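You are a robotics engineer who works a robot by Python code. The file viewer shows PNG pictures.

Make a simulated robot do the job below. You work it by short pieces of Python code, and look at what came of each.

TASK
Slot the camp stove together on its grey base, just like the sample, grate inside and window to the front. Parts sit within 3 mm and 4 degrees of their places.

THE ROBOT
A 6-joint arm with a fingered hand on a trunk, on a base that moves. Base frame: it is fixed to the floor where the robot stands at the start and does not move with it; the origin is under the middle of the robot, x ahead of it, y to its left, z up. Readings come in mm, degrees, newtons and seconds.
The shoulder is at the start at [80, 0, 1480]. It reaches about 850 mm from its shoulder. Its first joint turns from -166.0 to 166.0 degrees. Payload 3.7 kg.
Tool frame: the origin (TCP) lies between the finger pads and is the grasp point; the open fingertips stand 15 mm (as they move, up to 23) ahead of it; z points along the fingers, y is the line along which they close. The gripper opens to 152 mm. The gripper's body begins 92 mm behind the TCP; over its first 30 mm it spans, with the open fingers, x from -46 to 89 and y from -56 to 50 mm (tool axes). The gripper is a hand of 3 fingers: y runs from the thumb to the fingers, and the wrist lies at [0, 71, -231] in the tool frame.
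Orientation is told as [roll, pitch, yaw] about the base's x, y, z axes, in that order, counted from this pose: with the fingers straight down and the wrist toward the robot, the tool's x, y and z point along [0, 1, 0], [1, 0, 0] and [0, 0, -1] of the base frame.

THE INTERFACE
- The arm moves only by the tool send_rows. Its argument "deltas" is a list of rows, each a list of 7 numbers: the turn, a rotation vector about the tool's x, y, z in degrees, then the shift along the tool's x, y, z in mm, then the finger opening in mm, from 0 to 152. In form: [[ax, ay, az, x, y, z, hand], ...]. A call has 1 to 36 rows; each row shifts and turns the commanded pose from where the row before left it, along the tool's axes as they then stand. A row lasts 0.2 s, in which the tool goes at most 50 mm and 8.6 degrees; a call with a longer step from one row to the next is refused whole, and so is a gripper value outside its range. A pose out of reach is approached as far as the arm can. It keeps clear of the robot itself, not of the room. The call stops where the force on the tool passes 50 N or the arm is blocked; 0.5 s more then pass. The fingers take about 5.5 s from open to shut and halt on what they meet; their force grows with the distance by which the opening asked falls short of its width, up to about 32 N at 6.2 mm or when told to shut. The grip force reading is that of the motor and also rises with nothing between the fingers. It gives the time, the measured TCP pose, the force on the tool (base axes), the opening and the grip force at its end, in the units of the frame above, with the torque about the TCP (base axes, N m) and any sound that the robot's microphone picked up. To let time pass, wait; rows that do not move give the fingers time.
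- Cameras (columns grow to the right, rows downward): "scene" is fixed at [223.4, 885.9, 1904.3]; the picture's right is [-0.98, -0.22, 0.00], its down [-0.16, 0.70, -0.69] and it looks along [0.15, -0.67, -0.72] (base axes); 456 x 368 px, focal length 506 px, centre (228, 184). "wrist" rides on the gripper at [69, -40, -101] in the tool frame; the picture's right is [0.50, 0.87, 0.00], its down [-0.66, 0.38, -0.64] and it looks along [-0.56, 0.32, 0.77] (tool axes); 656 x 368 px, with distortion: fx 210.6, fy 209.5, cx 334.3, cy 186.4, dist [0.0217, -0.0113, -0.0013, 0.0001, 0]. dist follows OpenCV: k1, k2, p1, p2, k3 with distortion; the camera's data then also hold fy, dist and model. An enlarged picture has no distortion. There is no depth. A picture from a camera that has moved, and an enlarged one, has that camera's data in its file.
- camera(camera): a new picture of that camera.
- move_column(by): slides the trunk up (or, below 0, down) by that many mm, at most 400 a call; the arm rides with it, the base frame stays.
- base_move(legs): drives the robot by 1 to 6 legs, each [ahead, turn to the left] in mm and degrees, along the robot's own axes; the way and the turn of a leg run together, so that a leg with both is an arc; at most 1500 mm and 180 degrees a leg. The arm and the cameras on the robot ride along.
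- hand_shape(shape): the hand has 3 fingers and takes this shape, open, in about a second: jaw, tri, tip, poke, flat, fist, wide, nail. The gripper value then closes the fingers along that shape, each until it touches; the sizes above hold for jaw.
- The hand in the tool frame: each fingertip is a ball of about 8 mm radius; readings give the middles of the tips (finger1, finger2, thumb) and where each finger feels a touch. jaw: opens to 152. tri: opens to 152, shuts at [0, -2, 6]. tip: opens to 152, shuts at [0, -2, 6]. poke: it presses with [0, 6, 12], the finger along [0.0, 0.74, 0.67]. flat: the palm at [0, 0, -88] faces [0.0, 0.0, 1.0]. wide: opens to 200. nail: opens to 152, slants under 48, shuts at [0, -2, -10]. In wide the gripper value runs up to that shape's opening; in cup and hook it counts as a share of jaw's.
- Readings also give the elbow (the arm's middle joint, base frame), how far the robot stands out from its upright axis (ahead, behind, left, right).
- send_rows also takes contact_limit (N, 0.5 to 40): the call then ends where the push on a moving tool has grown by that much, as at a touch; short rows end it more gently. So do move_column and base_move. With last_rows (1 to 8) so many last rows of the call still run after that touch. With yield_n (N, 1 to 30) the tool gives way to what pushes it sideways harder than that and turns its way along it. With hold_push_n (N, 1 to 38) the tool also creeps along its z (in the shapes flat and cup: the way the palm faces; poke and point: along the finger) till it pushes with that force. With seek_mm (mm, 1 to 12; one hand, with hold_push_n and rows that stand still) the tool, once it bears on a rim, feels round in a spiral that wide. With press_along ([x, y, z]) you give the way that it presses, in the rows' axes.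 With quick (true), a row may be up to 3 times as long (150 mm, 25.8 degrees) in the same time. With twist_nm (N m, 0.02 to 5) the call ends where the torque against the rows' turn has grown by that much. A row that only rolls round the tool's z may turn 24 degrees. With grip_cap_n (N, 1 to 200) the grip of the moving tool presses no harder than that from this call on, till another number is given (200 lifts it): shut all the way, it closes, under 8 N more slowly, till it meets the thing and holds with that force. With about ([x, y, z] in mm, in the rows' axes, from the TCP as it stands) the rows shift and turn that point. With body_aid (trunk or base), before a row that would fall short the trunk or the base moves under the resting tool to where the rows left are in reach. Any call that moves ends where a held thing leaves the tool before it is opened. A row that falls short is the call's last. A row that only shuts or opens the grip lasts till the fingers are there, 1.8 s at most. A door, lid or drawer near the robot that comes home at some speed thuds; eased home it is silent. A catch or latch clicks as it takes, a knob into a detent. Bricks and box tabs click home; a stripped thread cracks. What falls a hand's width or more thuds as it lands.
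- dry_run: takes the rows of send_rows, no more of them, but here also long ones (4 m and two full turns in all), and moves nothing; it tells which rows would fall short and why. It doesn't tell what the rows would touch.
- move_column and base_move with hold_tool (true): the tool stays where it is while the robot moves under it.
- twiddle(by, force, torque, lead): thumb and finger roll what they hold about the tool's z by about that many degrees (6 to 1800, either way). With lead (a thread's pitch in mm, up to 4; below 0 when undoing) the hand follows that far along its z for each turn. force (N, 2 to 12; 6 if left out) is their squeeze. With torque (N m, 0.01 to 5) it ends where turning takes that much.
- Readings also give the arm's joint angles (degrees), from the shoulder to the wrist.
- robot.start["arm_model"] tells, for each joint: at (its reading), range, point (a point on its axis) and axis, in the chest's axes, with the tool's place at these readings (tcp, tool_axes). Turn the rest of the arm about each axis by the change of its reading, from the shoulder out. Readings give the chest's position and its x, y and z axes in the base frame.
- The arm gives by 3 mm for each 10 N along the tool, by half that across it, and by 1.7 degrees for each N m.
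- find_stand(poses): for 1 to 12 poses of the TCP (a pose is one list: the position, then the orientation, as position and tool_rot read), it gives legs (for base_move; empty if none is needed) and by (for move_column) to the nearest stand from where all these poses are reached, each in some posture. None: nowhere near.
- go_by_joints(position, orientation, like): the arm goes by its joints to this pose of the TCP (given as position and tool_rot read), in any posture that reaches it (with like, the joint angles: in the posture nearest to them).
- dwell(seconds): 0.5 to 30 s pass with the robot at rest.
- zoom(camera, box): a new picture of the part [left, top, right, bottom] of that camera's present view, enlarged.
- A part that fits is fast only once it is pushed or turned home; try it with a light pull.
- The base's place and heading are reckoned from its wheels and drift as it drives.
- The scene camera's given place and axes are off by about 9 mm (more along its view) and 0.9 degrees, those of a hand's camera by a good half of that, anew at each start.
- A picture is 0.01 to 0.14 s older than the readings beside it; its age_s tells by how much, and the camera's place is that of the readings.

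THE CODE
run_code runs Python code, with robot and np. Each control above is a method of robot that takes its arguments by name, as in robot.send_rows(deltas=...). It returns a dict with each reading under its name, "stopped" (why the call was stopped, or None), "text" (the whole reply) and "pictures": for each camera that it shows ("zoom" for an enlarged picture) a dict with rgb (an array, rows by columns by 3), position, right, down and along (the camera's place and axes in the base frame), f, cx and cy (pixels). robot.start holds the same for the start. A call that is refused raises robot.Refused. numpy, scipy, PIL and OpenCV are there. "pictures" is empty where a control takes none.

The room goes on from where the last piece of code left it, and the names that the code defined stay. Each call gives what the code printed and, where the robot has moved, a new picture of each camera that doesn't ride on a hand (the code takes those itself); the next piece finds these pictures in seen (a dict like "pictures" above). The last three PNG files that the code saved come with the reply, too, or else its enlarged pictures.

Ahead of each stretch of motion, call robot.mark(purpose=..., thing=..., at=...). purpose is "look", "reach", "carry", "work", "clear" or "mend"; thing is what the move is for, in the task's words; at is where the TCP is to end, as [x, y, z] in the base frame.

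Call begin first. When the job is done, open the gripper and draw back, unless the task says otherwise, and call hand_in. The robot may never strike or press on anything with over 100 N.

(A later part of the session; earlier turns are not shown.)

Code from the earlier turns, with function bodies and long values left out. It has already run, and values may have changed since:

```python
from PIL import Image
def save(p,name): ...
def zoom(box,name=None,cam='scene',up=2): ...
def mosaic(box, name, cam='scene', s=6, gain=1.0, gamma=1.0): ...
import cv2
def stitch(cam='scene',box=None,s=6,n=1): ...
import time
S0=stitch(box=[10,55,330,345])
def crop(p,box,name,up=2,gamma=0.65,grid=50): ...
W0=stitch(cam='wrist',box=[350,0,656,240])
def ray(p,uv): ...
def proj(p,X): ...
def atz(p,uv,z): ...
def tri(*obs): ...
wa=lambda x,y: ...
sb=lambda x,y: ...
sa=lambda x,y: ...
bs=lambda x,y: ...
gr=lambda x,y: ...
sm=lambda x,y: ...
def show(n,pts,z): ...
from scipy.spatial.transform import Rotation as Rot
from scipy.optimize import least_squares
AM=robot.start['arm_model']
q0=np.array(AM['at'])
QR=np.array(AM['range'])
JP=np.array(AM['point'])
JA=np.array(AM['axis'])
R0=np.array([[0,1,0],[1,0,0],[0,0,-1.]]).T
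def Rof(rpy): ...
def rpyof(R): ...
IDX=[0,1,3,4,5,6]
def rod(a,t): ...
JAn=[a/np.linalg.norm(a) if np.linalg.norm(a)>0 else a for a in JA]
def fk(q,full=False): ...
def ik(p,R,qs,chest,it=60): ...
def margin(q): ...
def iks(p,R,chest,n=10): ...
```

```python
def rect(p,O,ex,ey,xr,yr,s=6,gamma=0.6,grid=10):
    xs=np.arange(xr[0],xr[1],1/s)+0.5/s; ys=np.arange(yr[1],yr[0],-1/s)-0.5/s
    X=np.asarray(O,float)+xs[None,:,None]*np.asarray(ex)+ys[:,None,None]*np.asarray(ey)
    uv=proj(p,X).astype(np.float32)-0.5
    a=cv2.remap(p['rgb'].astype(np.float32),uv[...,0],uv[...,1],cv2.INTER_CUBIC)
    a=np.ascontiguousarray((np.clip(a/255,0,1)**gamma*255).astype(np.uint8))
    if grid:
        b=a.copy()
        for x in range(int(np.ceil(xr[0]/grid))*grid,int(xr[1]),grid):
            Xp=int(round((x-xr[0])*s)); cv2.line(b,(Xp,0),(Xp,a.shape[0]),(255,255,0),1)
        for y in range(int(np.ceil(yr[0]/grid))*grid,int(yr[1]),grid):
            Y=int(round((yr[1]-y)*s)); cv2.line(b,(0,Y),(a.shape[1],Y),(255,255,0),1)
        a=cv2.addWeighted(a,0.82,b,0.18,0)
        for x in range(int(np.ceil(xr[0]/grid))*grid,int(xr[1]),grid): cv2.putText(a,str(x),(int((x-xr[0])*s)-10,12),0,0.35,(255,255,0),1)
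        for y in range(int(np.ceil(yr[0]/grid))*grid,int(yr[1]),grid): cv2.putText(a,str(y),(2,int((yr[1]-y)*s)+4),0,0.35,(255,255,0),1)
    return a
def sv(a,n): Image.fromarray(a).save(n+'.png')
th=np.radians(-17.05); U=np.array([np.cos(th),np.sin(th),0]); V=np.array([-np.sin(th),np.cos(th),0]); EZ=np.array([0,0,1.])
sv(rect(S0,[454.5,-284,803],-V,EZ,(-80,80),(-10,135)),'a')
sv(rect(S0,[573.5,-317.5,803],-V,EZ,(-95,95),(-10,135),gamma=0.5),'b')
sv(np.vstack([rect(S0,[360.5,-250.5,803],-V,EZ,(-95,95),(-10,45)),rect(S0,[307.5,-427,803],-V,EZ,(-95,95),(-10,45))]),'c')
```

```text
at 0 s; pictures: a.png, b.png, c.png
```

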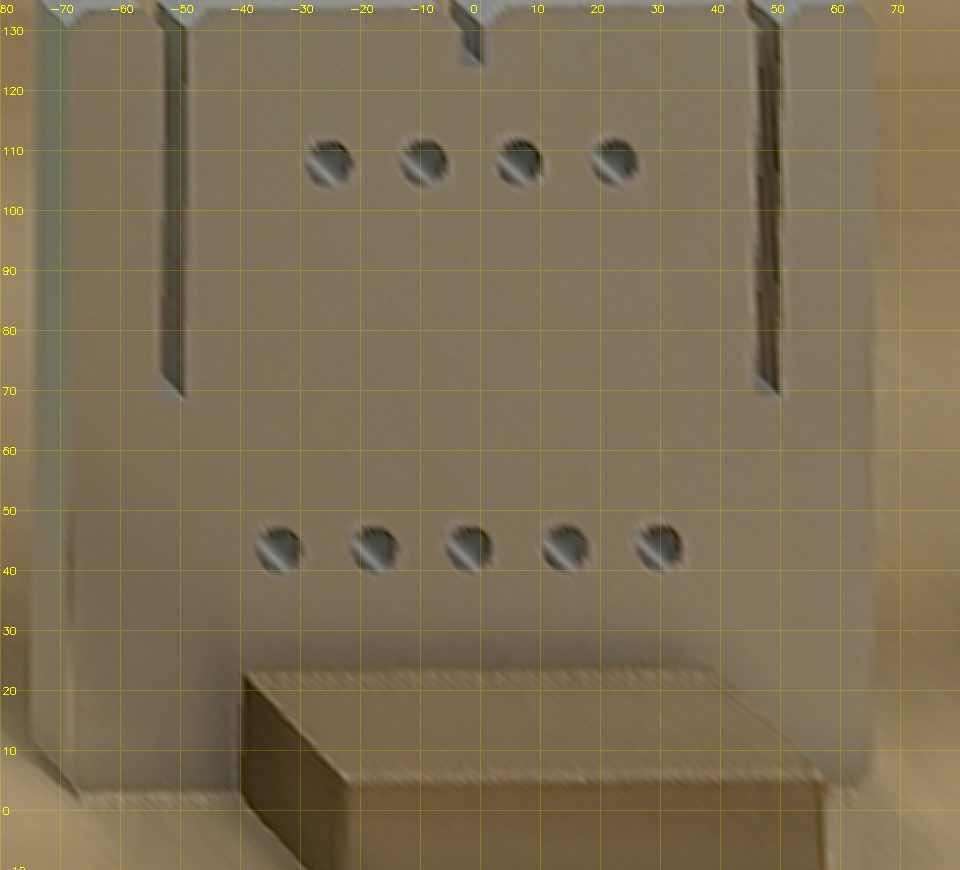

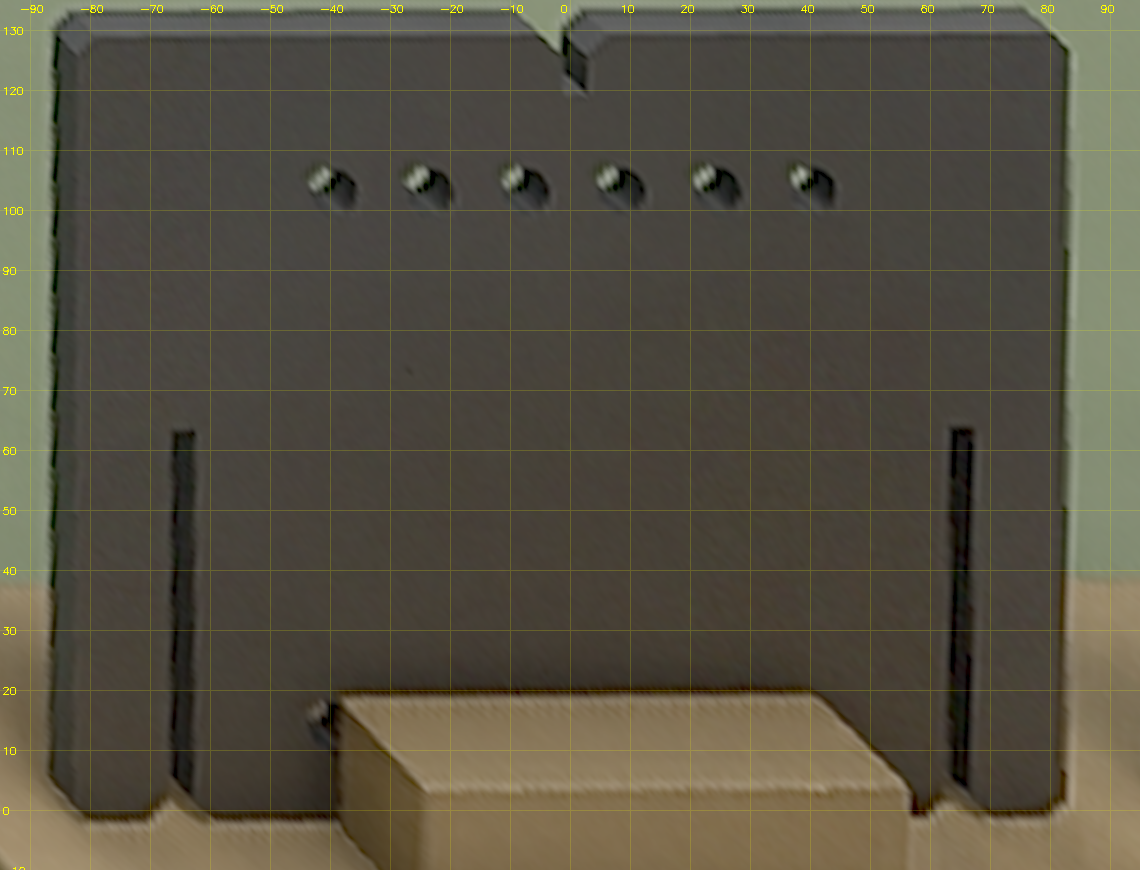

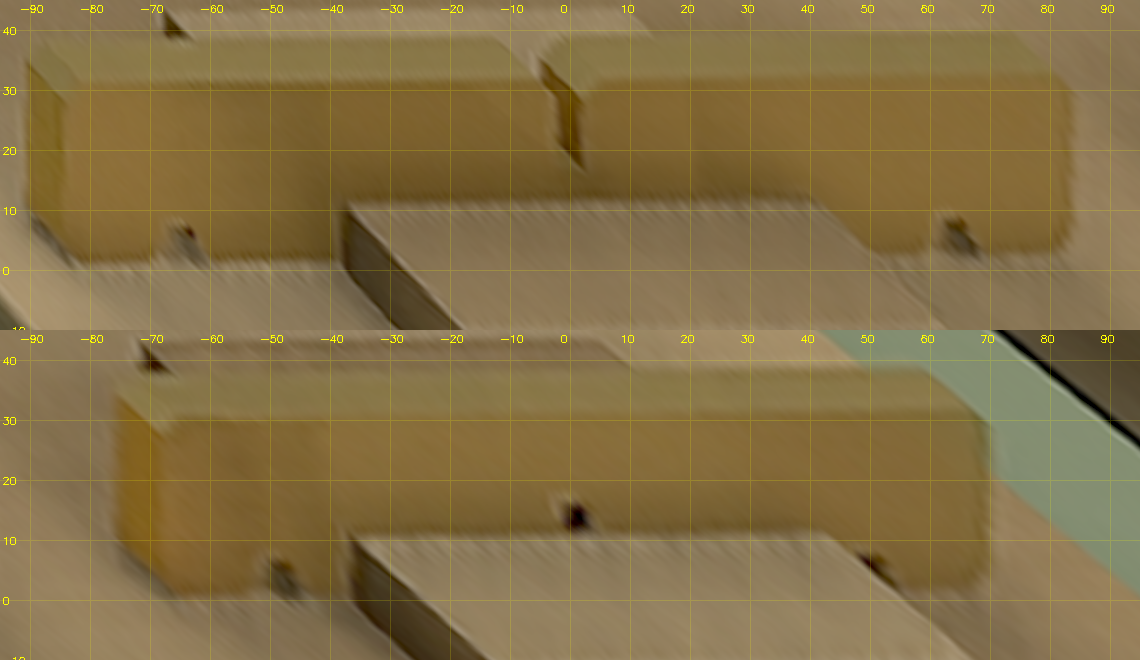

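```python
print({k:robot.start[k] for k in ['position','tool_rot','joint angles','fingertips','chest position']})
C=np.array([496.7,-52.8,0])
spots={'sideN':([456,-284],(924,980)),'sideF':([404,-458],(924,980)),'back':([574,-318],(924,1070)),'front':([520,-495],(924,1070)),
'barL':([362,-251],(831,900)),'barS':([309,-428],(831,900)),'grate':([607,317],(820,900)),
'pL':((C+65*V)[:2],(921,970)),'pR':((C-65*V)[:2],(921,970)),'pB':((C+49.5*U)[:2],(921,1070)),'pF':((C-49.5*U)[:2],(921,1070)),'pC':(C[:2],(848,985))}
def ik2(p,R,chest):
    az=-np.degrees(np.arctan2(p[1]-chest[1],p[0]-chest[0]-80)); best=None
    for s in [(-30,-60,-90),(30,-60,90),(0,-50,180),(0,-100,0)]:
        q,e=ik(p,R,[az,30,0,70,*s],chest,30)
        if e<0.5 and q[3]>0 and (best is None or margin(q)>margin(best)): best=q
        if best is not None and margin(best)>0: break
    return best
t=time.time()
for dz in (0,-100,-200):
  ch=np.array([0,0,1480+dz]); print('dz',dz)
  for n,(xy,zs) in spots.items():
    y0={'grate':-37.7,'pL':73,'pR':73}.get(n,163)
    s=n+': '
    for yaw in (np.arange(6)*60+y0 if n!='pC' else np.arange(12)*30+163)%360:
        qs=[ik2([*xy,z],Rof([0,0,yaw]),ch) for z in zs]
        if all(q is not None and margin(q)>0 for q in qs): s+=f" | {yaw:.0f}: el {qs[0][3]:.0f} q5 {qs[1][5]:.0f} q6 {qs[0][6]:.0f},{qs[1][6]:.0f}"
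    print(s)
print(time.time()-t)
```

```text
{'position': [69.3, -482.0, 1091.6], 'tool_rot': [0.1, 0.0, 0.1], 'joint angles': [82.8, 38.1, 0.0, 79.3, -44.8, -115.1, -103.5], 'fingertips': [[73.0, 42.0, 6.8], [-72.3, 42.2, 6.8], [0.5, -83.8, 6.0]], 'chest position': [-0.6, -1.3, 1479.8]}
dz 0
sideN:  | 163: el 76 q5 -70 q6 152,156 | 223: el 56 q5 -96 q6 89,97 | 43: el 43 q5 -106 q6 -70,-79 | 103: el 72 q5 -77 q6 -128,-134
sideF:  | 163: el 28 q5 -63 q6 118,130 | 103: el 38 q5 -58 q6 -143,-150
back: 
front: 
barL:  | 163: el 75 q5 -61 q6 137,145 | 223: el 57 q5 -95 q6 76,87 | 43: el 53 q5 -101 q6 -67,-78 | 103: el 73 q5 -66 q6 -123,-133
barS:  | 163: el 21 q5 -62 q6 95,118 | 103: el 40 q5 -50 q6 -147,-157
grate: 
pL:  | 73: el 55 q5 -113 q6 -67,-74 | 133: el 79 q5 -82 q6 -121,-126 | 193: el 86 q5 -69 q6 164,166 | 253: el 71 q5 -94 q6 99,105
pR:  | 73: el 71 q5 -107 q6 -83,-91 | 133: el 89 q5 -76 q6 -140,-144 | 193: el 89 q5 -75 q6 142,146 | 253: el 71 q5 -106 q6 85,92
pB:  | 163: el 77 q5 -86 q6 -168,-172 | 223: el 68 q5 -97 q6 116,133 | 103: el 61 q5 -104 q6 -99,-119
pF:  | 163: el 100 q5 -94 q6 -165,-170 | 223: el 94 q5 -104 q6 121,139 | 103: el 89 q5 -114 q6 -101,-123
pC:  | 163: el 71 q5 -73 q6 -163,-169 | 193: el 70 q5 -75 q6 146,157 | 223: el 63 q5 -87 q6 108,127 | 253: el 50 q5 -103 q6 80,101 | 73: el 38 q5 -113 q6 -62,-85 | 103: el 56 q5 -97 q6 -89,-110 | 133: el 66 q5 -82 q6 -120,-137
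dz -100
sideN:  | 163: el 95 q5 -89 q6 158,161 | 223: el 78 q5 -111 q6 103,110 | 103: el 91 q5 -94 q6 -139,-144
sideF:  | 163: el 62 q5 -81 q6 136,140 | 43: el 31 q5 -97 q6 -88,-97 | 103: el 66 q5 -77 q6 -153,-156
back:  | 163: el 56 q5 -85 q6 159,165 | 103: el 45 q5 -91 q6 -125,-139
front: 
barL:  | 163: el 99 q5 -81 q6 148,153 | 223: el 85 q5 -111 q6 92,101 | 103: el 98 q5 -85 q6 -136,-143
barS:  | 163: el 68 q5 -81 q6 123,131 | 223: el 31 q5 -109 q6 64,76 | 43: el 54 q5 -95 q6 -93,-103 | 103: el 74 q5 -71 q6 -159,-162
grate: 
pL:  | 133: el 98 q5 -99 q6 -132,-137 | 193: el 104 q5 -89 q6 167,169 | 253: el 91 q5 -109 q6 112,118
pR:  | 133: el 106 q5 -95 q6 -148,-152 | 193: el 107 q5 -94 q6 150,154
pB:  | 223: el 88 q5 -111 q6 128,143
pF: 
pC:  | 163: el 95 q5 -93 q6 -167,-171 | 193: el 94 q5 -95 q6 154,162 | 223: el 88 q5 -104 q6 122,138 | 103: el 83 q5 -112 q6 -105,-123 | 133: el 91 q5 -100 q6 -133,-146
dz -200
sideN:  | 163: el 106 q5 -106 q6 163,166 | 103: el 102 q5 -109 q6 -147,-152
sideF:  | 163: el 75 q5 -95 q6 144,147 | 43: el 54 q5 -110 q6 -102,-108 | 103: el 79 q5 -92 q6 -158,-161
back:  | 163: el 70 q5 -97 q6 164,168 | 223: el 43 q5 -109 q6 103,116 | 103: el 62 q5 -101 q6 -135,-144
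front: 
barL:  | 163: el 116 q5 -102 q6 155,160 | 103: el 115 q5 -105 q6 -146,-152
barS:  | 163: el 87 q5 -97 q6 134,140 | 43: el 76 q5 -109 q6 -107,-116 | 103: el 92 q5 -90 q6 -164,-166
grate:  | 202: el 40 q5 -67 q6 -167,-170
pL:  | 133: el 109 q5 -114 q6 -143,-148
pR:  | 133: el 118 q5 -113 q6 -156,-160 | 193: el 118 q5 -113 q6 158,162
pB: 
pF: 
pC:  | 193: el 110 q5 -113 q6 160,168
2.997800588607788
at 0 s; pictures: none, as the robot has not moved
```

```python
def Rz(a): return Rot.from_euler('z',a,degrees=True).as_matrix()
def Ry(a): return Rot.from_euler('y',a,degrees=True).as_matrix()
def Rx(a): return Rot.from_euler('x',a,degrees=True).as_matrix()
def Rg(yaw,tilt,role=0): return Rof([0,0,yaw])@Ry(tilt)@Rz(-role)
print(Rg(163,20)[:,2])
spots['pT']=(C[:2],(942,975))
def rep(n,yaw,tilt,ch,role=0):
    xy,zs=spots[n]; qs=[ik2([*xy,z],Rg(yaw,tilt,role),np.array(ch,float)) for z in zs]
    if any(q is None for q in qs): return f'{n}: --'
    return f"{n}: el {qs[0][3]:.0f} q5 {qs[1][5]:.0f} q6 {qs[0][6]%360:.0f},{qs[1][6]%360:.0f}"
for dx in (0,80):
 for dz in (0,-100,-200):
  for tilt in (-30,-15,0,15,30):
    print(dx,dz,tilt,' | '.join([rep(n,163,tilt,[dx,0,1480+dz]) for n in ['back','front','barL','pB','pF','pT']]+[rep('grate',142,tilt,[dx,0,1480+dz])]))
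```

```text
[-0.1  -0.33 -0.94]
0 0 -30 back: -- | front: -- | barL: el 39 q5 -75 q6 119,137 | pB: el 71 q5 -79 q6 172,189 | pF: el 94 q5 -86 q6 173,191 | pT: el 88 q5 -65 q6 176,181 | grate: --
0 0 -15 back: -- | front: -- | barL: el 64 q5 -69 q6 129,141 | pB: el 77 q5 -83 q6 183,190 | pF: el 100 q5 -90 q6 185,192 | pT: el 94 q5 -68 q6 185,187 | grate: --
0 0 0 back: -- | front: -- | barL: el 75 q5 -61 q6 137,145 | pB: el 77 q5 -86 q6 192,188 | pF: el 100 q5 -94 q6 195,190 | pT: el 94 q5 -71 q6 193,192 | grate: --
0 0 15 back: el 23 q5 -67 q6 169,163 | front: -- | barL: el 78 q5 -52 q6 153,154 | pB: el 71 q5 -86 q6 201,187 | pF: el 94 q5 -95 q6 203,188 | pT: el 88 q5 -73 q6 199,195 | grate: --
0 0 30 back: -- | front: -- | barL: el 74 q5 -46 q6 182,170 | pB: el 57 q5 -85 q6 210,187 | pF: el 83 q5 -95 q6 208,186 | pT: el 77 q5 -75 q6 204,199 | grate: --
0 -100 -30 back: -- | front: -- | barL: el 76 q5 -91 q6 142,153 | pB: el 92 q5 -96 q6 185,198 | pF: el 114 q5 -106 q6 186,202 | pT: el 107 q5 -84 q6 188,191 | grate: el 28 q5 -59 q6 294,272
0 -100 -15 back: el 41 q5 -84 q6 153,167 | front: -- | barL: el 91 q5 -87 q6 145,153 | pB: el 96 q5 -101 q6 188,193 | pF: el 118 q5 -113 q6 190,196 | pT: el 111 q5 -88 q6 190,191 | grate: --
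0 -100 0 back: el 56 q5 -85 q6 159,165 | front: -- | barL: el 99 q5 -81 q6 148,153 | pB: el 96 q5 -104 q6 190,186 | pF: el 117 q5 -116 q6 192,186 | pT: el 110 q5 -91 q6 190,189 | grate: --
0 -100 15 back: el 61 q5 -83 q6 164,162 | front: -- | barL: el 103 q5 -74 q6 154,155 | pB: el 91 q5 -102 q6 191,180 | pF: el 112 q5 -114 q6 192,178 | pT: el 105 q5 -92 q6 189,187 | grate: --
0 -100 30 back: el 60 q5 -79 q6 170,160 | front: el 27 q5 -65 q6 149,144 | barL: el 100 q5 -66 q6 166,160 | pB: el 81 q5 -99 q6 193,176 | pF: el 103 q5 -110 q6 193,172 | pT: el 97 q5 -91 q6 190,186 | grate: --
0 -200 -30 back: el 43 q5 -91 q6 159,174 | front: -- | barL: el 96 q5 -104 q6 158,168 | pB: el 105 q5 -110 q6 194,206 | pF: el 128 q5 -124 q6 197,215 | pT: el 119 q5 -102 q6 198,201 | grate: el 65 q5 -76 q6 269,260
0 -200 -15 back: el 61 q5 -95 q6 164,172 | front: -- | barL: el 108 q5 -104 q6 157,165 | pB: el 108 q5 -117 q6 192,196 | pF: el 131 q5 -134 q6 194,201 | pT: el 122 q5 -108 q6 193,195 | grate: el 44 q5 -83 q6 266,256
0 -200 0 back: el 70 q5 -97 q6 164,168 | front: -- | barL: el 116 q5 -102 q6 155,160 | pB: el 107 q5 -119 q6 187,184 | pF: el 130 q5 -136 q6 188,181 | pT: el 120 q5 -111 q6 187,186 | grate: --
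0 -200 15 back: el 75 q5 -96 q6 163,161 | front: el 44 q5 -80 q6 143,146 | barL: el 120 q5 -96 q6 155,156 | pB: el 103 q5 -116 q6 183,173 | pF: el 125 q5 -131 q6 183,165 | pT: el 116 q5 -109 q6 181,178 | grate: --
0 -200 30 back: el 76 q5 -92 q6 162,155 | front: el 55 q5 -78 q6 145,143 | barL: el 119 q5 -88 q6 158,154 | pB: el 95 q5 -110 q6 181,166 | pF: el 117 q5 -122 q6 179,157 | pT: el 108 q5 -105 q6 177,173 | grate: --
80 0 -30 back: -- | front: -- | barL: el 52 q5 -86 q6 117,131 | pB: el 89 q5 -86 q6 170,188 | pF: el 106 q5 -91 q6 165,186 | pT: el 103 q5 -71 q6 171,176 | grate: --
80 0 -15 back: el 43 q5 -82 q6 140,159 | front: -- | barL: el 73 q5 -78 q6 121,132 | pB: el 95 q5 -90 q6 180,188 | pF: el 112 q5 -93 q6 179,188 | pT: el 109 q5 -71 q6 181,183 | grate: --
80 0 0 back: el 59 q5 -81 q6 149,159 | front: -- | barL: el 85 q5 -67 q6 124,133 | pB: el 96 q5 -92 q6 190,186 | pF: el 113 q5 -96 q6 194,189 | pT: el 110 q5 -73 q6 191,190 | grate: --
80 0 15 back: el 65 q5 -77 q6 158,158 | front: -- | barL: el 88 q5 -53 q6 134,139 | pB: el 92 q5 -93 q6 198,184 | pF: el 108 q5 -99 q6 204,188 | pT: el 105 q5 -77 q6 198,195 | grate: --
80 0 30 back: el 62 q5 -71 q6 171,158 | front: el 23 q5 -59 q6 137,138 | barL: el 85 q5 -42 q6 164,157 | pB: el 81 q5 -92 q6 205,184 | pF: el 99 q5 -100 q6 210,187 | pT: el 96 q5 -81 q6 203,198 | grate: --
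80 -100 -30 back: el 52 q5 -94 q6 150,169 | front: -- | barL: el 84 q5 -100 q6 136,148 | pB: el 108 q5 -104 q6 182,199 | pF: el 126 q5 -113 q6 179,202 | pT: el 121 q5 -90 q6 184,188 | grate: el 63 q5 -70 q6 284,272
80 -100 -15 back: el 70 q5 -97 q6 155,168 | front: -- | barL: el 99 q5 -95 q6 136,145 | pB: el 113 q5 -111 q6 186,193 | pF: el 131 q5 -121 q6 185,196 | pT: el 126 q5 -93 q6 187,189 | grate: el 48 q5 -80 q6 277,265
80 -100 0 back: el 80 q5 -97 q6 157,163 | front: el 30 q5 -83 q6 128,143 | barL: el 108 q5 -87 q6 136,143 | pB: el 114 q5 -113 q6 187,184 | pF: el 132 q5 -125 q6 190,184 | pT: el 127 q5 -96 q6 188,187 | grate: --
80 -100 15 back: el 85 q5 -94 q6 158,158 | front: el 54 q5 -82 q6 134,141 | barL: el 112 q5 -75 q6 141,144 | pB: el 110 q5 -112 q6 189,176 | pF: el 127 q5 -122 q6 193,173 | pT: el 122 q5 -97 q6 188,185 | grate: --
80 -100 30 back: el 85 q5 -88 q6 161,153 | front: el 63 q5 -76 q6 138,138 | barL: el 111 q5 -63 q6 154,151 | pB: el 101 q5 -107 q6 190,170 | pF: el 118 q5 -116 q6 194,168 | pT: el 114 q5 -97 q6 188,184 | grate: --
80 -200 -30 back: el 70 q5 -104 q6 164,179 | front: -- | barL: el 103 q5 -113 q6 153,164 | pB: el 122 q5 -121 q6 194,211 | pF: el 141 q5 -134 q6 193,225 | pT: el 134 q5 -110 q6 197,201 | grate: el 86 q5 -86 q6 269,260
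80 -200 -15 back: el 83 q5 -108 q6 164,174 | front: -- | barL: el 116 q5 -112 q6 150,160 | pB: el 126 q5 -130 q6 191,199 | pF: el 146 q5 -148 q6 192,210 | pT: el 138 q5 -117 q6 192,195 | grate: el 73 q5 -95 q6 262,253
80 -200 0 back: el 92 q5 -110 q6 161,167 | front: el 53 q5 -94 q6 140,148 | barL: el 126 q5 -108 q6 146,154 | pB: el 126 q5 -133 q6 185,182 | pF: el 146 q5 -152 q6 187,175 | pT: el 138 q5 -120 q6 185,184 | grate: el 49 q5 -99 q6 260,250
80 -200 15 back: el 97 q5 -109 q6 158,158 | front: el 70 q5 -94 q6 139,144 | barL: el 131 q5 -100 q6 145,148 | pB: el 122 q5 -128 q6 180,166 | pF: el 141 q5 -142 q6 181,151 | pT: el 134 q5 -118 q6 178,174 | grate: --
80 -200 30 back: el 98 q5 -103 q6 155,149 | front: el 79 q5 -90 q6 138,138 | barL: el 131 q5 -88 q6 149,147 | pB: el 115 q5 -120 q6 177,156 | pF: el 133 q5 -130 q6 178,144 | pT: el 126 q5 -113 q6 173,168 | grate: --
at 0 s; pictures: none, as the robot has not moved
```

```python
def rep2(n,yaw,tilt,role,dx,dzs=(0,-100,-200,-300)):
    xy,zs=spots[n]; s=''
    for dz in dzs:
        qs=[ik2([*xy,z],Rg(yaw,tilt,role),np.array([dx,0,1480.+dz])) for z in zs]
        if all(q is not None and margin(q)>0 for q in qs): s+=f" [{dz}: el{qs[0][3]:.0f} q5 {qs[1][5]:.0f} q6 {qs[1][6]:.0f}]"
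    return n+s
print(rpyof(Rg(163,0,-60)))
for role in (-60,60):
  for tilt in (-10,0,10,20,30,40):
    for dx in (0,50):
      print('yaw',163+role,'tilt',tilt,'dx',dx,rep2('front',163,tilt,role,dx),'||',rep2('pF',163,tilt,role,dx,(0,-100)))
for role in (-60,0,60):
  for tilt in (-20,-10,0,10):
    for dx in (0,50):
      print('yaw',163+role,'tilt',tilt,'dx',dx,rep2('grate',142.3,tilt,role,dx),'||',rep2('pC',163,tilt,role,dx,(0,-100,-200)))
```

```text
[  0.   0. 103.]
yaw 103 tilt -10 dx 0 front || pF [0: el93 q5 -115 q6 -121]
yaw 103 tilt -10 dx 50 front [-200: el29 q5 -85 q6 -155] [-300: el41 q5 -87 q6 -155] || pF
yaw 103 tilt 0 dx 0 front || pF [0: el89 q5 -114 q6 -123]
yaw 103 tilt 0 dx 50 front [-200: el48 q5 -87 q6 -157] [-300: el55 q5 -93 q6 -158] || pF
yaw 103 tilt 10 dx 0 front [-200: el31 q5 -77 q6 -150] [-300: el45 q5 -82 q6 -153] || pF [0: el82 q5 -114 q6 -123]
yaw 103 tilt 10 dx 50 front [-100: el34 q5 -74 q6 -153] [-200: el57 q5 -86 q6 -158] [-300: el64 q5 -92 q6 -162] || pF
yaw 103 tilt 20 dx 0 front [-200: el39 q5 -75 q6 -151] [-300: el52 q5 -82 q6 -156] || pF [0: el72 q5 -113 q6 -123]
yaw 103 tilt 20 dx 50 front [-100: el40 q5 -71 q6 -151] [-200: el62 q5 -82 q6 -159] [-300: el70 q5 -89 q6 -165] || pF
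yaw 103 tilt 30 dx 0 front [-200: el42 q5 -72 q6 -150] [-300: el57 q5 -78 q6 -158] || pF [0: el57 q5 -112 q6 -122]
yaw 103 tilt 30 dx 50 front [-100: el39 q5 -66 q6 -148] [-200: el63 q5 -76 q6 -159] [-300: el74 q5 -84 q6 -167] || pF
yaw 103 tilt 40 dx 0 front [-200: el39 q5 -67 q6 -147] [-300: el58 q5 -73 q6 -157] || pF [0: el34 q5 -112 q6 -119] [-100: el72 q5 -114 q6 -140]
yaw 103 tilt 40 dx 50 front [-100: el30 q5 -61 q6 -142] [-200: el62 q5 -70 q6 -157] [-300: el75 q5 -77 q6 -167] || pF
yaw 223 tilt -10 dx 0 front || pF [0: el91 q5 -102 q6 138]
yaw 223 tilt -10 dx 50 front || pF [0: el100 q5 -105 q6 138]
yaw 223 tilt 0 dx 0 front || pF [0: el94 q5 -104 q6 139]
yaw 223 tilt 0 dx 50 front || pF [0: el104 q5 -108 q6 139]
yaw 223 tilt 10 dx 0 front || pF [0: el95 q5 -107 q6 138]
yaw 223 tilt 10 dx 50 front || pF [0: el105 q5 -110 q6 139]
yaw 223 tilt 20 dx 0 front || pF [0: el93 q5 -109 q6 137]
yaw 223 tilt 20 dx 50 front [-200: el30 q5 -107 q6 91] [-300: el41 q5 -109 q6 91] || pF [0: el103 q5 -112 q6 138]
yaw 223 tilt 30 dx 0 front || pF [0: el89 q5 -109 q6 136]
yaw 223 tilt 30 dx 50 front [-200: el48 q5 -110 q6 90] || pF [0: el99 q5 -113 q6 137]
yaw 223 tilt 40 dx 0 front [-200: el31 q5 -98 q6 90] [-300: el45 q5 -103 q6 90] || pF [0: el81 q5 -109 q6 135]
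yaw 223 tilt 40 dx 50 front [-100: el34 q5 -97 q6 87] [-200: el57 q5 -109 q6 88] || pF [0: el93 q5 -113 q6 135]
yaw 103 tilt -20 dx 0 grate || pC [0: el65 q5 -94 q6 -113] [-100: el89 q5 -112 q6 -119]
yaw 103 tilt -20 dx 50 grate || pC [0: el78 q5 -96 q6 -115]
yaw 103 tilt -10 dx 0 grate || pC [0: el62 q5 -96 q6 -111] [-100: el87 q5 -113 q6 -121]
yaw 103 tilt -10 dx 50 grate || pC [0: el76 q5 -98 q6 -113]
yaw 103 tilt 0 dx 0 grate || pC [0: el56 q5 -97 q6 -110] [-100: el83 q5 -112 q6 -123]
yaw 103 tilt 0 dx 50 grate || pC [0: el71 q5 -100 q6 -112]
yaw 103 tilt 10 dx 0 grate || pC [0: el43 q5 -98 q6 -108] [-100: el76 q5 -111 q6 -124]
yaw 103 tilt 10 dx 50 grate || pC [0: el62 q5 -102 q6 -110] [-100: el89 q5 -114 q6 -127]
yaw 163 tilt -20 dx 0 grate [-200: el53 q5 -81 q6 -103] [-300: el70 q5 -94 q6 -112] || pC [-200: el111 q5 -108 q6 -162]
yaw 163 tilt -20 dx 50 grate [-100: el43 q5 -73 q6 -94] [-200: el70 q5 -89 q6 -105] [-300: el84 q5 -102 q6 -114] || pC [-200: el121 q5 -114 q6 -162]
yaw 163 tilt -10 dx 0 grate [-200: el30 q5 -83 q6 -105] [-300: el54 q5 -96 q6 -114] || pC [-100: el96 q5 -92 q6 -169] [-200: el112 q5 -112 q6 -168]
yaw 163 tilt -10 dx 50 grate [-200: el57 q5 -93 q6 -108] [-300: el72 q5 -105 q6 -117] || pC
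yaw 163 tilt 0 dx 0 grate [-300: el18 q5 -93 q6 -112] || pC [0: el71 q5 -73 q6 -169] [-100: el95 q5 -93 q6 -171]
yaw 163 tilt 0 dx 50 grate [-200: el32 q5 -94 q6 -108] [-300: el55 q5 -105 q6 -118] || pC [0: el83 q5 -75 q6 -170]
yaw 163 tilt 10 dx 0 grate || pC [0: el67 q5 -74 q6 -167]
yaw 163 tilt 10 dx 50 grate [-300: el13 q5 -102 q6 -115] || pC [0: el80 q5 -77 q6 -167]
yaw 223 tilt -20 dx 0 grate [-200: el67 q5 -57 q6 -169] [-300: el82 q5 -73 q6 -169] || pC [0: el47 q5 -86 q6 119] [-100: el80 q5 -98 q6 136] [-200: el98 q5 -108 q6 152]
yaw 223 tilt -20 dx 50 grate [-100: el57 q5 -43 q6 -165] [-200: el81 q5 -62 q6 -166] [-300: el95 q5 -80 q6 -167] || pC [0: el63 q5 -91 q6 119] [-100: el90 q5 -102 q6 137] [-200: el108 q5 -112 q6 156]
yaw 223 tilt -10 dx 0 grate [-200: el57 q5 -64 q6 -170] [-300: el73 q5 -79 q6 -171] || pC [0: el58 q5 -86 q6 123] [-100: el85 q5 -101 q6 137] [-200: el102 q5 -113 q6 152]
yaw 223 tilt -10 dx 50 grate [-100: el49 q5 -52 q6 -165] [-200: el74 q5 -71 q6 -167] [-300: el87 q5 -87 q6 -169] || pC [0: el71 q5 -90 q6 123] [-100: el96 q5 -105 q6 139]
yaw 223 tilt 0 dx 0 grate [-200: el40 q5 -67 q6 -170] [-300: el59 q5 -82 q6 -172] || pC [0: el63 q5 -87 q6 127] [-100: el88 q5 -104 q6 138]
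yaw 223 tilt 0 dx 50 grate [-100: el29 q5 -58 q6 -165] [-200: el63 q5 -77 q6 -168] [-300: el76 q5 -92 q6 -170] || pC [0: el76 q5 -91 q6 127] [-100: el99 q5 -108 q6 139]
yaw 223 tilt 10 dx 0 grate [-300: el35 q5 -81 q6 -172] || pC [0: el64 q5 -88 q6 130] [-100: el89 q5 -106 q6 137]
yaw 223 tilt 10 dx 50 grate [-200: el44 q5 -79 q6 -168] [-300: el61 q5 -94 q6 -171] || pC [0: el78 q5 -91 q6 130] [-100: el100 q5 -111 q6 138]
at 0 s; pictures: none, as the robot has not moved
```

```python
def loc(X,O,yaw): return (np.asarray(X)-O)@Rz(yaw)
def hgt(p,uvb,uvt,z):
    B=atz(p,uvb,z); r=least_squares(lambda h:proj(p,B+EZ*h[0])-np.array(uvt),[10.]); return r.x[0]
O=np.array([496.7,-52.8,800])
for n,q in dict(r1=(273,561),r2=(535,678),r3=(553,655),r4=(561,643),r5=(579,621),f1=(559,213),f2=(811,317),f3=(828,296),f4=(835,287),f5=(851,267),s1=(667,720),s2=(692,732),s3=(720,694),s4=(938,357),s5=(962,367),s6=(987,334),s7=(141,487),s8=(164,497),s9=(194,464),c1=(486,39),c2=(1073,277),c3=(663,838),c4=(43,556)).items(): print(n,loc(atz(S0,bs(*q),800),O,-16.75))
print(hgt(S0,bs(535,678),bs(532,612),800),hgt(S0,bs(692,732),bs(692,697),800))
Og=np.array([607.45,316.67,799])
for n,q in dict(a=(122,329),b=(131,341),c=(423,135),d=(433,147),e=(152,369),f=(182,409),g=(290,555),h=(322,598),i=(354,641),j=(363,654),k=(663,432),t1=(422,432),t2=(434,424),t3=(354,345)).items(): print(n,loc(atz(S0,gr(*q),799),Og,-37.7))
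print(hgt(S0,gr(422,432),gr(408,374),799))
```

```text
r1 [36.58 74.97  0.  ]
r2 [-35.99  74.81   0.  ]
r3 [-36.07  66.84   0.  ]
r4 [-35.83  62.83   0.  ]
r5 [-36.07  55.04   0.  ]
f1 [ 36.23 -55.54   0.  ]
f2 [-35.95 -55.92   0.  ]
f3 [-36.16 -64.08   0.  ]
f4 [-36.18 -67.57   0.  ]
f5 [-36.33 -75.39   0.  ]
s1 [-69.09  70.42   0.  ]
s2 [-75.91  70.63   0.  ]
s3 [-75.92  57.72   0.  ]
s4 [-69.51 -59.67   0.  ]
s5 [-76.19 -59.68   0.  ]
s6 [-76.34 -72.25   0.  ]
s7 [76.76 71.1   0.  ]
s8 [70.21 71.02  0.  ]
s9 [69.74 58.75  0.  ]
c1 [ 84.38 -98.97   0.  ]
c2 [-85.83 -99.48   0.  ]
c3 [-85.64 100.39   0.  ]
c4 [ 84.95 100.52   0.  ]
24.163475761330087 12.958430958019536
a [47.62 36.21  0.  ]
b [43.99 36.2   0.  ]
c [ 47.85 -36.23   0.  ]
d [ 43.99 -36.29   0.  ]
e [35.56 36.17  0.  ]
f [23.62 36.12  0.  ]
g [-18.76  36.19   0.  ]
h [-30.97  36.18   0.  ]
i [-43.05  36.17   0.  ]
j [-46.6   36.27   0.  ]
k [-43.25 -36.53   0.  ]
t1 [-12.04   1.21   0.  ]
t2 [-12.04  -1.64   0.  ]
t3 [13.97  1.36  0.  ]
22.700299851962747
at 0 s; pictures: none, as the robot has not moved
```

```python
lib=r'''
import numpy as np, cv2, time
from scipy.optimize import least_squares
from scipy.spatial.transform import Rotation as Rot
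def rv(v): return cv2.Rodrigues(np.radians(np.asarray(v,float)))[0]
def outline(hw,H,top,bot,sw,c,cc,ccb):
    P=[(-hw,ccb),(-hw+ccb,0)]
    for s,d in bot: P+=[(s-sw/2-c,0),(s-sw/2,c),(s-sw/2,d),(s+sw/2,d),(s+sw/2,c),(s+sw/2+c,0)]
    P+=[(hw-ccb,0),(hw,ccb),(hw,H-cc),(hw-cc,H)]
    for s,d in top[::-1]: P+=[(s+sw/2+c,H),(s+sw/2,H-c),(s+sw/2,H-d),(s-sw/2,H-d),(s-sw/2,H-c),(s-sw/2-c,H)]
    P+=[(-hw+cc,H),(-hw,H-cc)]
    return np.array(P,float)
def rectp(x0,x1,y0,y1): return np.array([(x0,y0),(x1,y0),(x1,y1),(x0,y1)],float)
def circ(x,y,r,n=12):
    a=np.arange(n)*2*np.pi/n; return np.c_[x+r*np.cos(a),y+r*np.sin(a)]
# prism: (loops, lo, hi, perm) ; perm gives object axes of (poly x, poly y, extrusion)
def shape(kind,g):
    t=g['t'];sw=g['sw'];c=g['c'];H=g['H'];a=g['a'];b=g['b'];cc=g['cc']
    PL=(1,2,0)   # plates: normal along object x, width along y
    if kind=='side':
        L=[outline(g['ws'],H,[(-a,g['sd']),(0,g['nd']),(a,g['sd'])],[],sw,c,cc,g['ccs'])]
        L+=[circ(g['hp']*k,g['h1'],g['hr']) for k in (-1.5,-.5,.5,1.5)]+[circ(g['hp']*k,g['h2'],g['hr']) for k in range(-2,3)]
        return [(L,-t/2,t/2,PL)]
    if kind in('back','front'):
        L=[outline(g['wb'],H,[(0,g['nd'])],[(-b,g['sd']),(b,g['sd'])],sw,c,cc,cc)]
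        L+=[circ(g['hp']*(k-2.5),g['h3'],g['hr']) for k in range(6)]
        if kind=='back': L+=[circ(g['hp']*(k-2.5),g['h1'],g['hr']) for k in range(6)]
        else:
            w,z0,z1=g['ww'],g['wz0'],g['wz1'];k=3
            L+=[np.array([(-w+k,z0),(w-k,z0),(w,z0+k),(w,z1-k),(w-k,z1),(-w+k,z1),(-w,z1-k),(-w,z0+k)])]
        return [(L,-t/2,t/2,PL)]
    if kind=='barL': return [([outline(g['wl'],g['hb'],[(0,g['hb']/2)],[(-b,g['bn']),(b,g['bn'])],sw,c,cc,cc)],-t/2,t/2,PL)]
    if kind=='barS': return [([outline(g['wsb'],g['hb'],[],[(-a,g['bn']),(0,g['hb']/2),(a,g['bn'])],sw,c,cc,cc)],-t/2,t/2,PL)]
    if kind=='grate':
        L=[rectp(-g['gx'],g['gx'],-g['gy'],g['gy'])]
        for s in (-1,1):
            for k in range(3):
                y=s*(g['gs0']+k*g['gsp']); L.append(rectp(-g['gsl'],g['gsl'],y-g['gsw'],y+g['gsw']))
        return [(L,-g['gt'],0,(0,1,2)),([rectp(-g['tl'],g['tl'],0,g['th'])],-g['tt']/2,g['tt']/2,PL)]
    if kind=='base':
        out=[]
        for s in (-1,1):
            for k in (-1,1):
                P=np.array([(g['gap']/2,0),(g['ro'],0),(g['ro'],g['rh']),(g['gap']/2+g['rc'],g['rh']),(g['gap']/2,g['rh']-g['rcz'])]); P[:,0]=s*b+k*P[:,0]
                out.append(([P],-g['rl'],g['rl'],PL))
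                P=np.array([(g['si'],0),(g['so'],0),(g['so'],g['sh']),(g['si']+g['sc'],g['sh']),(g['si'],g['sh']-g['scz'])]); P[:,0]*=k
                out.append(([P],s*b-g['sl'],s*b+g['sl'],(0,2,1)))
        return out
    if kind in('hold20','hold10'):
        h=20.5 if kind=='hold20' else 10.5
        return [([rectp(-40.5,40.5,0,h)],1.9,12.5,PL),([rectp(-40.5,40.5,0,h)],-12.5,-1.9,PL)]
def to3(P,e,perm):
    X=np.zeros((len(P),3)); X[:,perm[0]]=P[:,0]; X[:,perm[1]]=P[:,1]; X[:,perm[2]]=e; return X
def edges(kind,g):
    A=[];B=[]
    for L,lo,hi,perm in shape(kind,g):
        for i,P in enumerate(L):
            a,b=to3(P,lo,perm),to3(P,hi,perm)
            A+=[a,b];B+=[np.roll(a,-1,0),np.roll(b,-1,0)]
            if i==0: A.append(a);B.append(b)
    return np.vstack(A),np.vstack(B)
def inpoly(L,x,y):
    A=np.vstack(L);B=np.vstack([np.roll(P,-1,0) for P in L])
    c=((A[:,1]>y[:,None])!=(B[:,1]>y[:,None]))&(x[:,None]<(B[:,0]-A[:,0])*(y[:,None]-A[:,1])/(B[:,1]-A[:,1]+1e-12)+A[:,0])
    return c.sum(1)%2==1
def occluded(X,cam,objs,g,eps=0.25):
    occ=np.zeros(len(X),bool)
    for kind,(R,p) in objs:
        x=(X-p)@R; d=(cam-p)@R-x; n=np.linalg.norm(d,axis=1); d=d/n[:,None]
        for L,lo,hi,perm in shape(kind,g):
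            xx=x[:,perm];dd=d[:,perm]+1e-12
            bl=np.r_[L[0].min(0),lo];bh=np.r_[L[0].max(0),hi]
            t1=(bl-xx)/dd;t2=(bh-xx)/dd
            ta=np.maximum(np.minimum(t1,t2).max(1),eps);tb=np.minimum(np.maximum(t1,t2).min(1),n)
            I=np.where((tb>ta)&~occ)[0]
            if len(I)==0: continue
            for f in (0.002,0.08,0.25,0.5,0.75,0.98):
                q=xx[I]+dd[I]*(ta[I]+f*(tb[I]-ta[I]))[:,None]
                occ[I]|=inpoly(L,q[:,0],q[:,1])
    return occ
def camR(p): 
    u,_,vt=np.linalg.svd(np.c_[p['right'],p['down'],p['along']]); return u@vt
def pj(p,cam,X):
    x=(X-cam[1])@cam[0]; return np.c_[p['cx']+p['f']*x[:,0]/x[:,2],p['cy']+p['f']*x[:,1]/x[:,2]],x[:,2]
def samples(p,cam,kind,pose,objs,g,step=3.0,minpx=5):
    A,B=edges(kind,g); Ln=np.linalg.norm(B-A,axis=1); ei=[];fr=[]
    for i,l in enumerate(Ln):
        n=max(1,int(l/step)); ei+=[i]*n; fr+=list((np.arange(n)+.5)/n)
    ei=np.array(ei);fr=np.array(fr); R,t=pose
    X=(A[ei]+(B-A)[ei]*fr[:,None])@R.T+t; D=((B-A)/np.maximum(Ln,1e-6)[:,None])[ei]@R.T
    uv,z=pj(p,cam,X); T=(pj(p,cam,X+D*0.1)[0]-uv)*10; s=np.linalg.norm(T,axis=1); T=T/np.maximum(s,1e-9)[:,None]
    h,w=p['rgb'].shape[:2]
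    ok=(z>20)&(uv[:,0]>12)&(uv[:,0]<w-12)&(uv[:,1]>12)&(uv[:,1]<h-12)&(s*Ln[ei]>minpx)
    I=np.where(ok)[0]
    if 'mask' in p: I=I[~p['mask'][uv[I,1].astype(int),uv[I,0].astype(int)]]
    I=I[~occluded(X[I],cam[1],objs,g)]
    return ei[I],fr[I],uv[I],T[I]
def measure(p,uv,T,w,thr=1.6):
    N=np.c_[-T[:,1],T[:,0]]
    if len(uv)==0: return uv,N,np.zeros(0,bool),np.zeros(0)
    s=np.arange(-w-1.5,w+1.51,0.5); a=np.arange(-2,2.1,1.0)
    Q=(uv[:,None,None,:]+s[None,:,None,None]*N[:,None,None,:]+a[None,None,:,None]*T[:,None,None,:]-0.5).astype(np.float32).reshape(len(uv),-1,2)
    pr=cv2.remap(p['rgb'],Q[...,0],Q[...,1],cv2.INTER_CUBIC).astype(np.float32).reshape(len(uv),len(s),len(a),3).mean(2)
    G=np.linalg.norm(pr[:,4:]-pr[:,:-4]+0.0,axis=2)/2/np.sqrt(3); ss=s[2:-2]
    pk=(G[:,1:-1]>=G[:,:-2])&(G[:,1:-1]>G[:,2:])&(G[:,1:-1]>thr)
    sc=np.where(pk,np.sqrt(G[:,1:-1])*np.exp(-0.5*(ss[1:-1]/(0.7*w))**2),0)
    k=sc.argmax(1)+1; r=np.arange(len(uv)); ok=sc.max(1)>0
    d=ss[k]+0.25*(G[r,k-1]-G[r,k+1])/(G[r,k-1]-2*G[r,k]+G[r,k+1]-1e-9)
    return uv+N*d[:,None],N,ok,G[r,k]
'''
open('lib.py','w').write(lib); exec(lib)
G=dict(t=3.2,sw=4.0,c=3.,cc=3.,ccs=2.,H=130.,a=49.5,b=65.,ws=67.3,wb=82.6,sd=65.,nd=10.,hp=16.,h1=105.,h2=40.5,h3=16.,hr=4.,ww=38.,wz0=48.,wz1=106.,wl=84.,wsb=68.5,hb=30.,bn=6.,
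 gx=61.4,gy=46.3,gs0=21.5,gsp=12.,gsl=36.2,gsw=2.,gt=3.,tl=13.,th=23.,tt=4.,gap=3.8,ro=9.9,rh=24.,rc=3.,rcz=3.,rl=36.,si=69.5,so=76.2,sh=13.,sc=3.,scz=3.,sl=6.3)
G['gx'],G['gy']=46.3,61.4
KIND=dict(sideN='side',sideF='side',back='back',front='front',barL='barL',barS='barS',grate='grate',base='base')
P0=dict(sideN=(Rz(-17),np.array([456.5,-283.5,804.])),sideF=(Rz(-17),np.array([404.,-459,804.])),back=(Rz(-17),np.array([574.5,-318.5,803.])),front=(Rz(-17),np.array([520.5,-495.5,803.])),
 barL=(Rz(-17),np.array([362.,-251,803.5])),barS=(Rz(-17),np.array([309.,-428,803.])),grate=(Rz(-37.7),np.array([607.45,316.67,799])),base=(Rz(-16.75),np.array([496.7,-53.2,800])))
def overlay(p,cam,objs,g,box,up=2,gamma=0.65,extra=[],col=(255,0,0)):
    x0,y0,x1,y1=[int(b) for b in box]
    a=(np.clip(p['rgb'][y0:y1,x0:x1].astype(np.float32)/255,0,1)**gamma*255).astype(np.uint8)
    a=np.ascontiguousarray(cv2.resize(a,None,fx=up,fy=up,interpolation=cv2.INTER_CUBIC if up>1 else cv2.INTER_AREA))
    for kind,pose in objs:
        _,_,uv,T=samples(p,cam,kind,pose,objs+extra,g,step=1.5,minpx=0)
        for q in (uv-[x0,y0])*up-0.5: cv2.circle(a,(int(q[0]*16),int(q[1]*16)),10,col,-1,cv2.LINE_AA,4)
    return a
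objs=[(KIND[k],v) for k,v in P0.items()]
cam=(camR(S0),S0['position'])
sv(overlay(S0,cam,objs,G,[960,380,1860,1460],1.2),'a'); sv(overlay(S0,cam,objs,G,[560,1650,960,2030],2),'b')
```

```text
at 0 s; pictures: a.png, b.png
```

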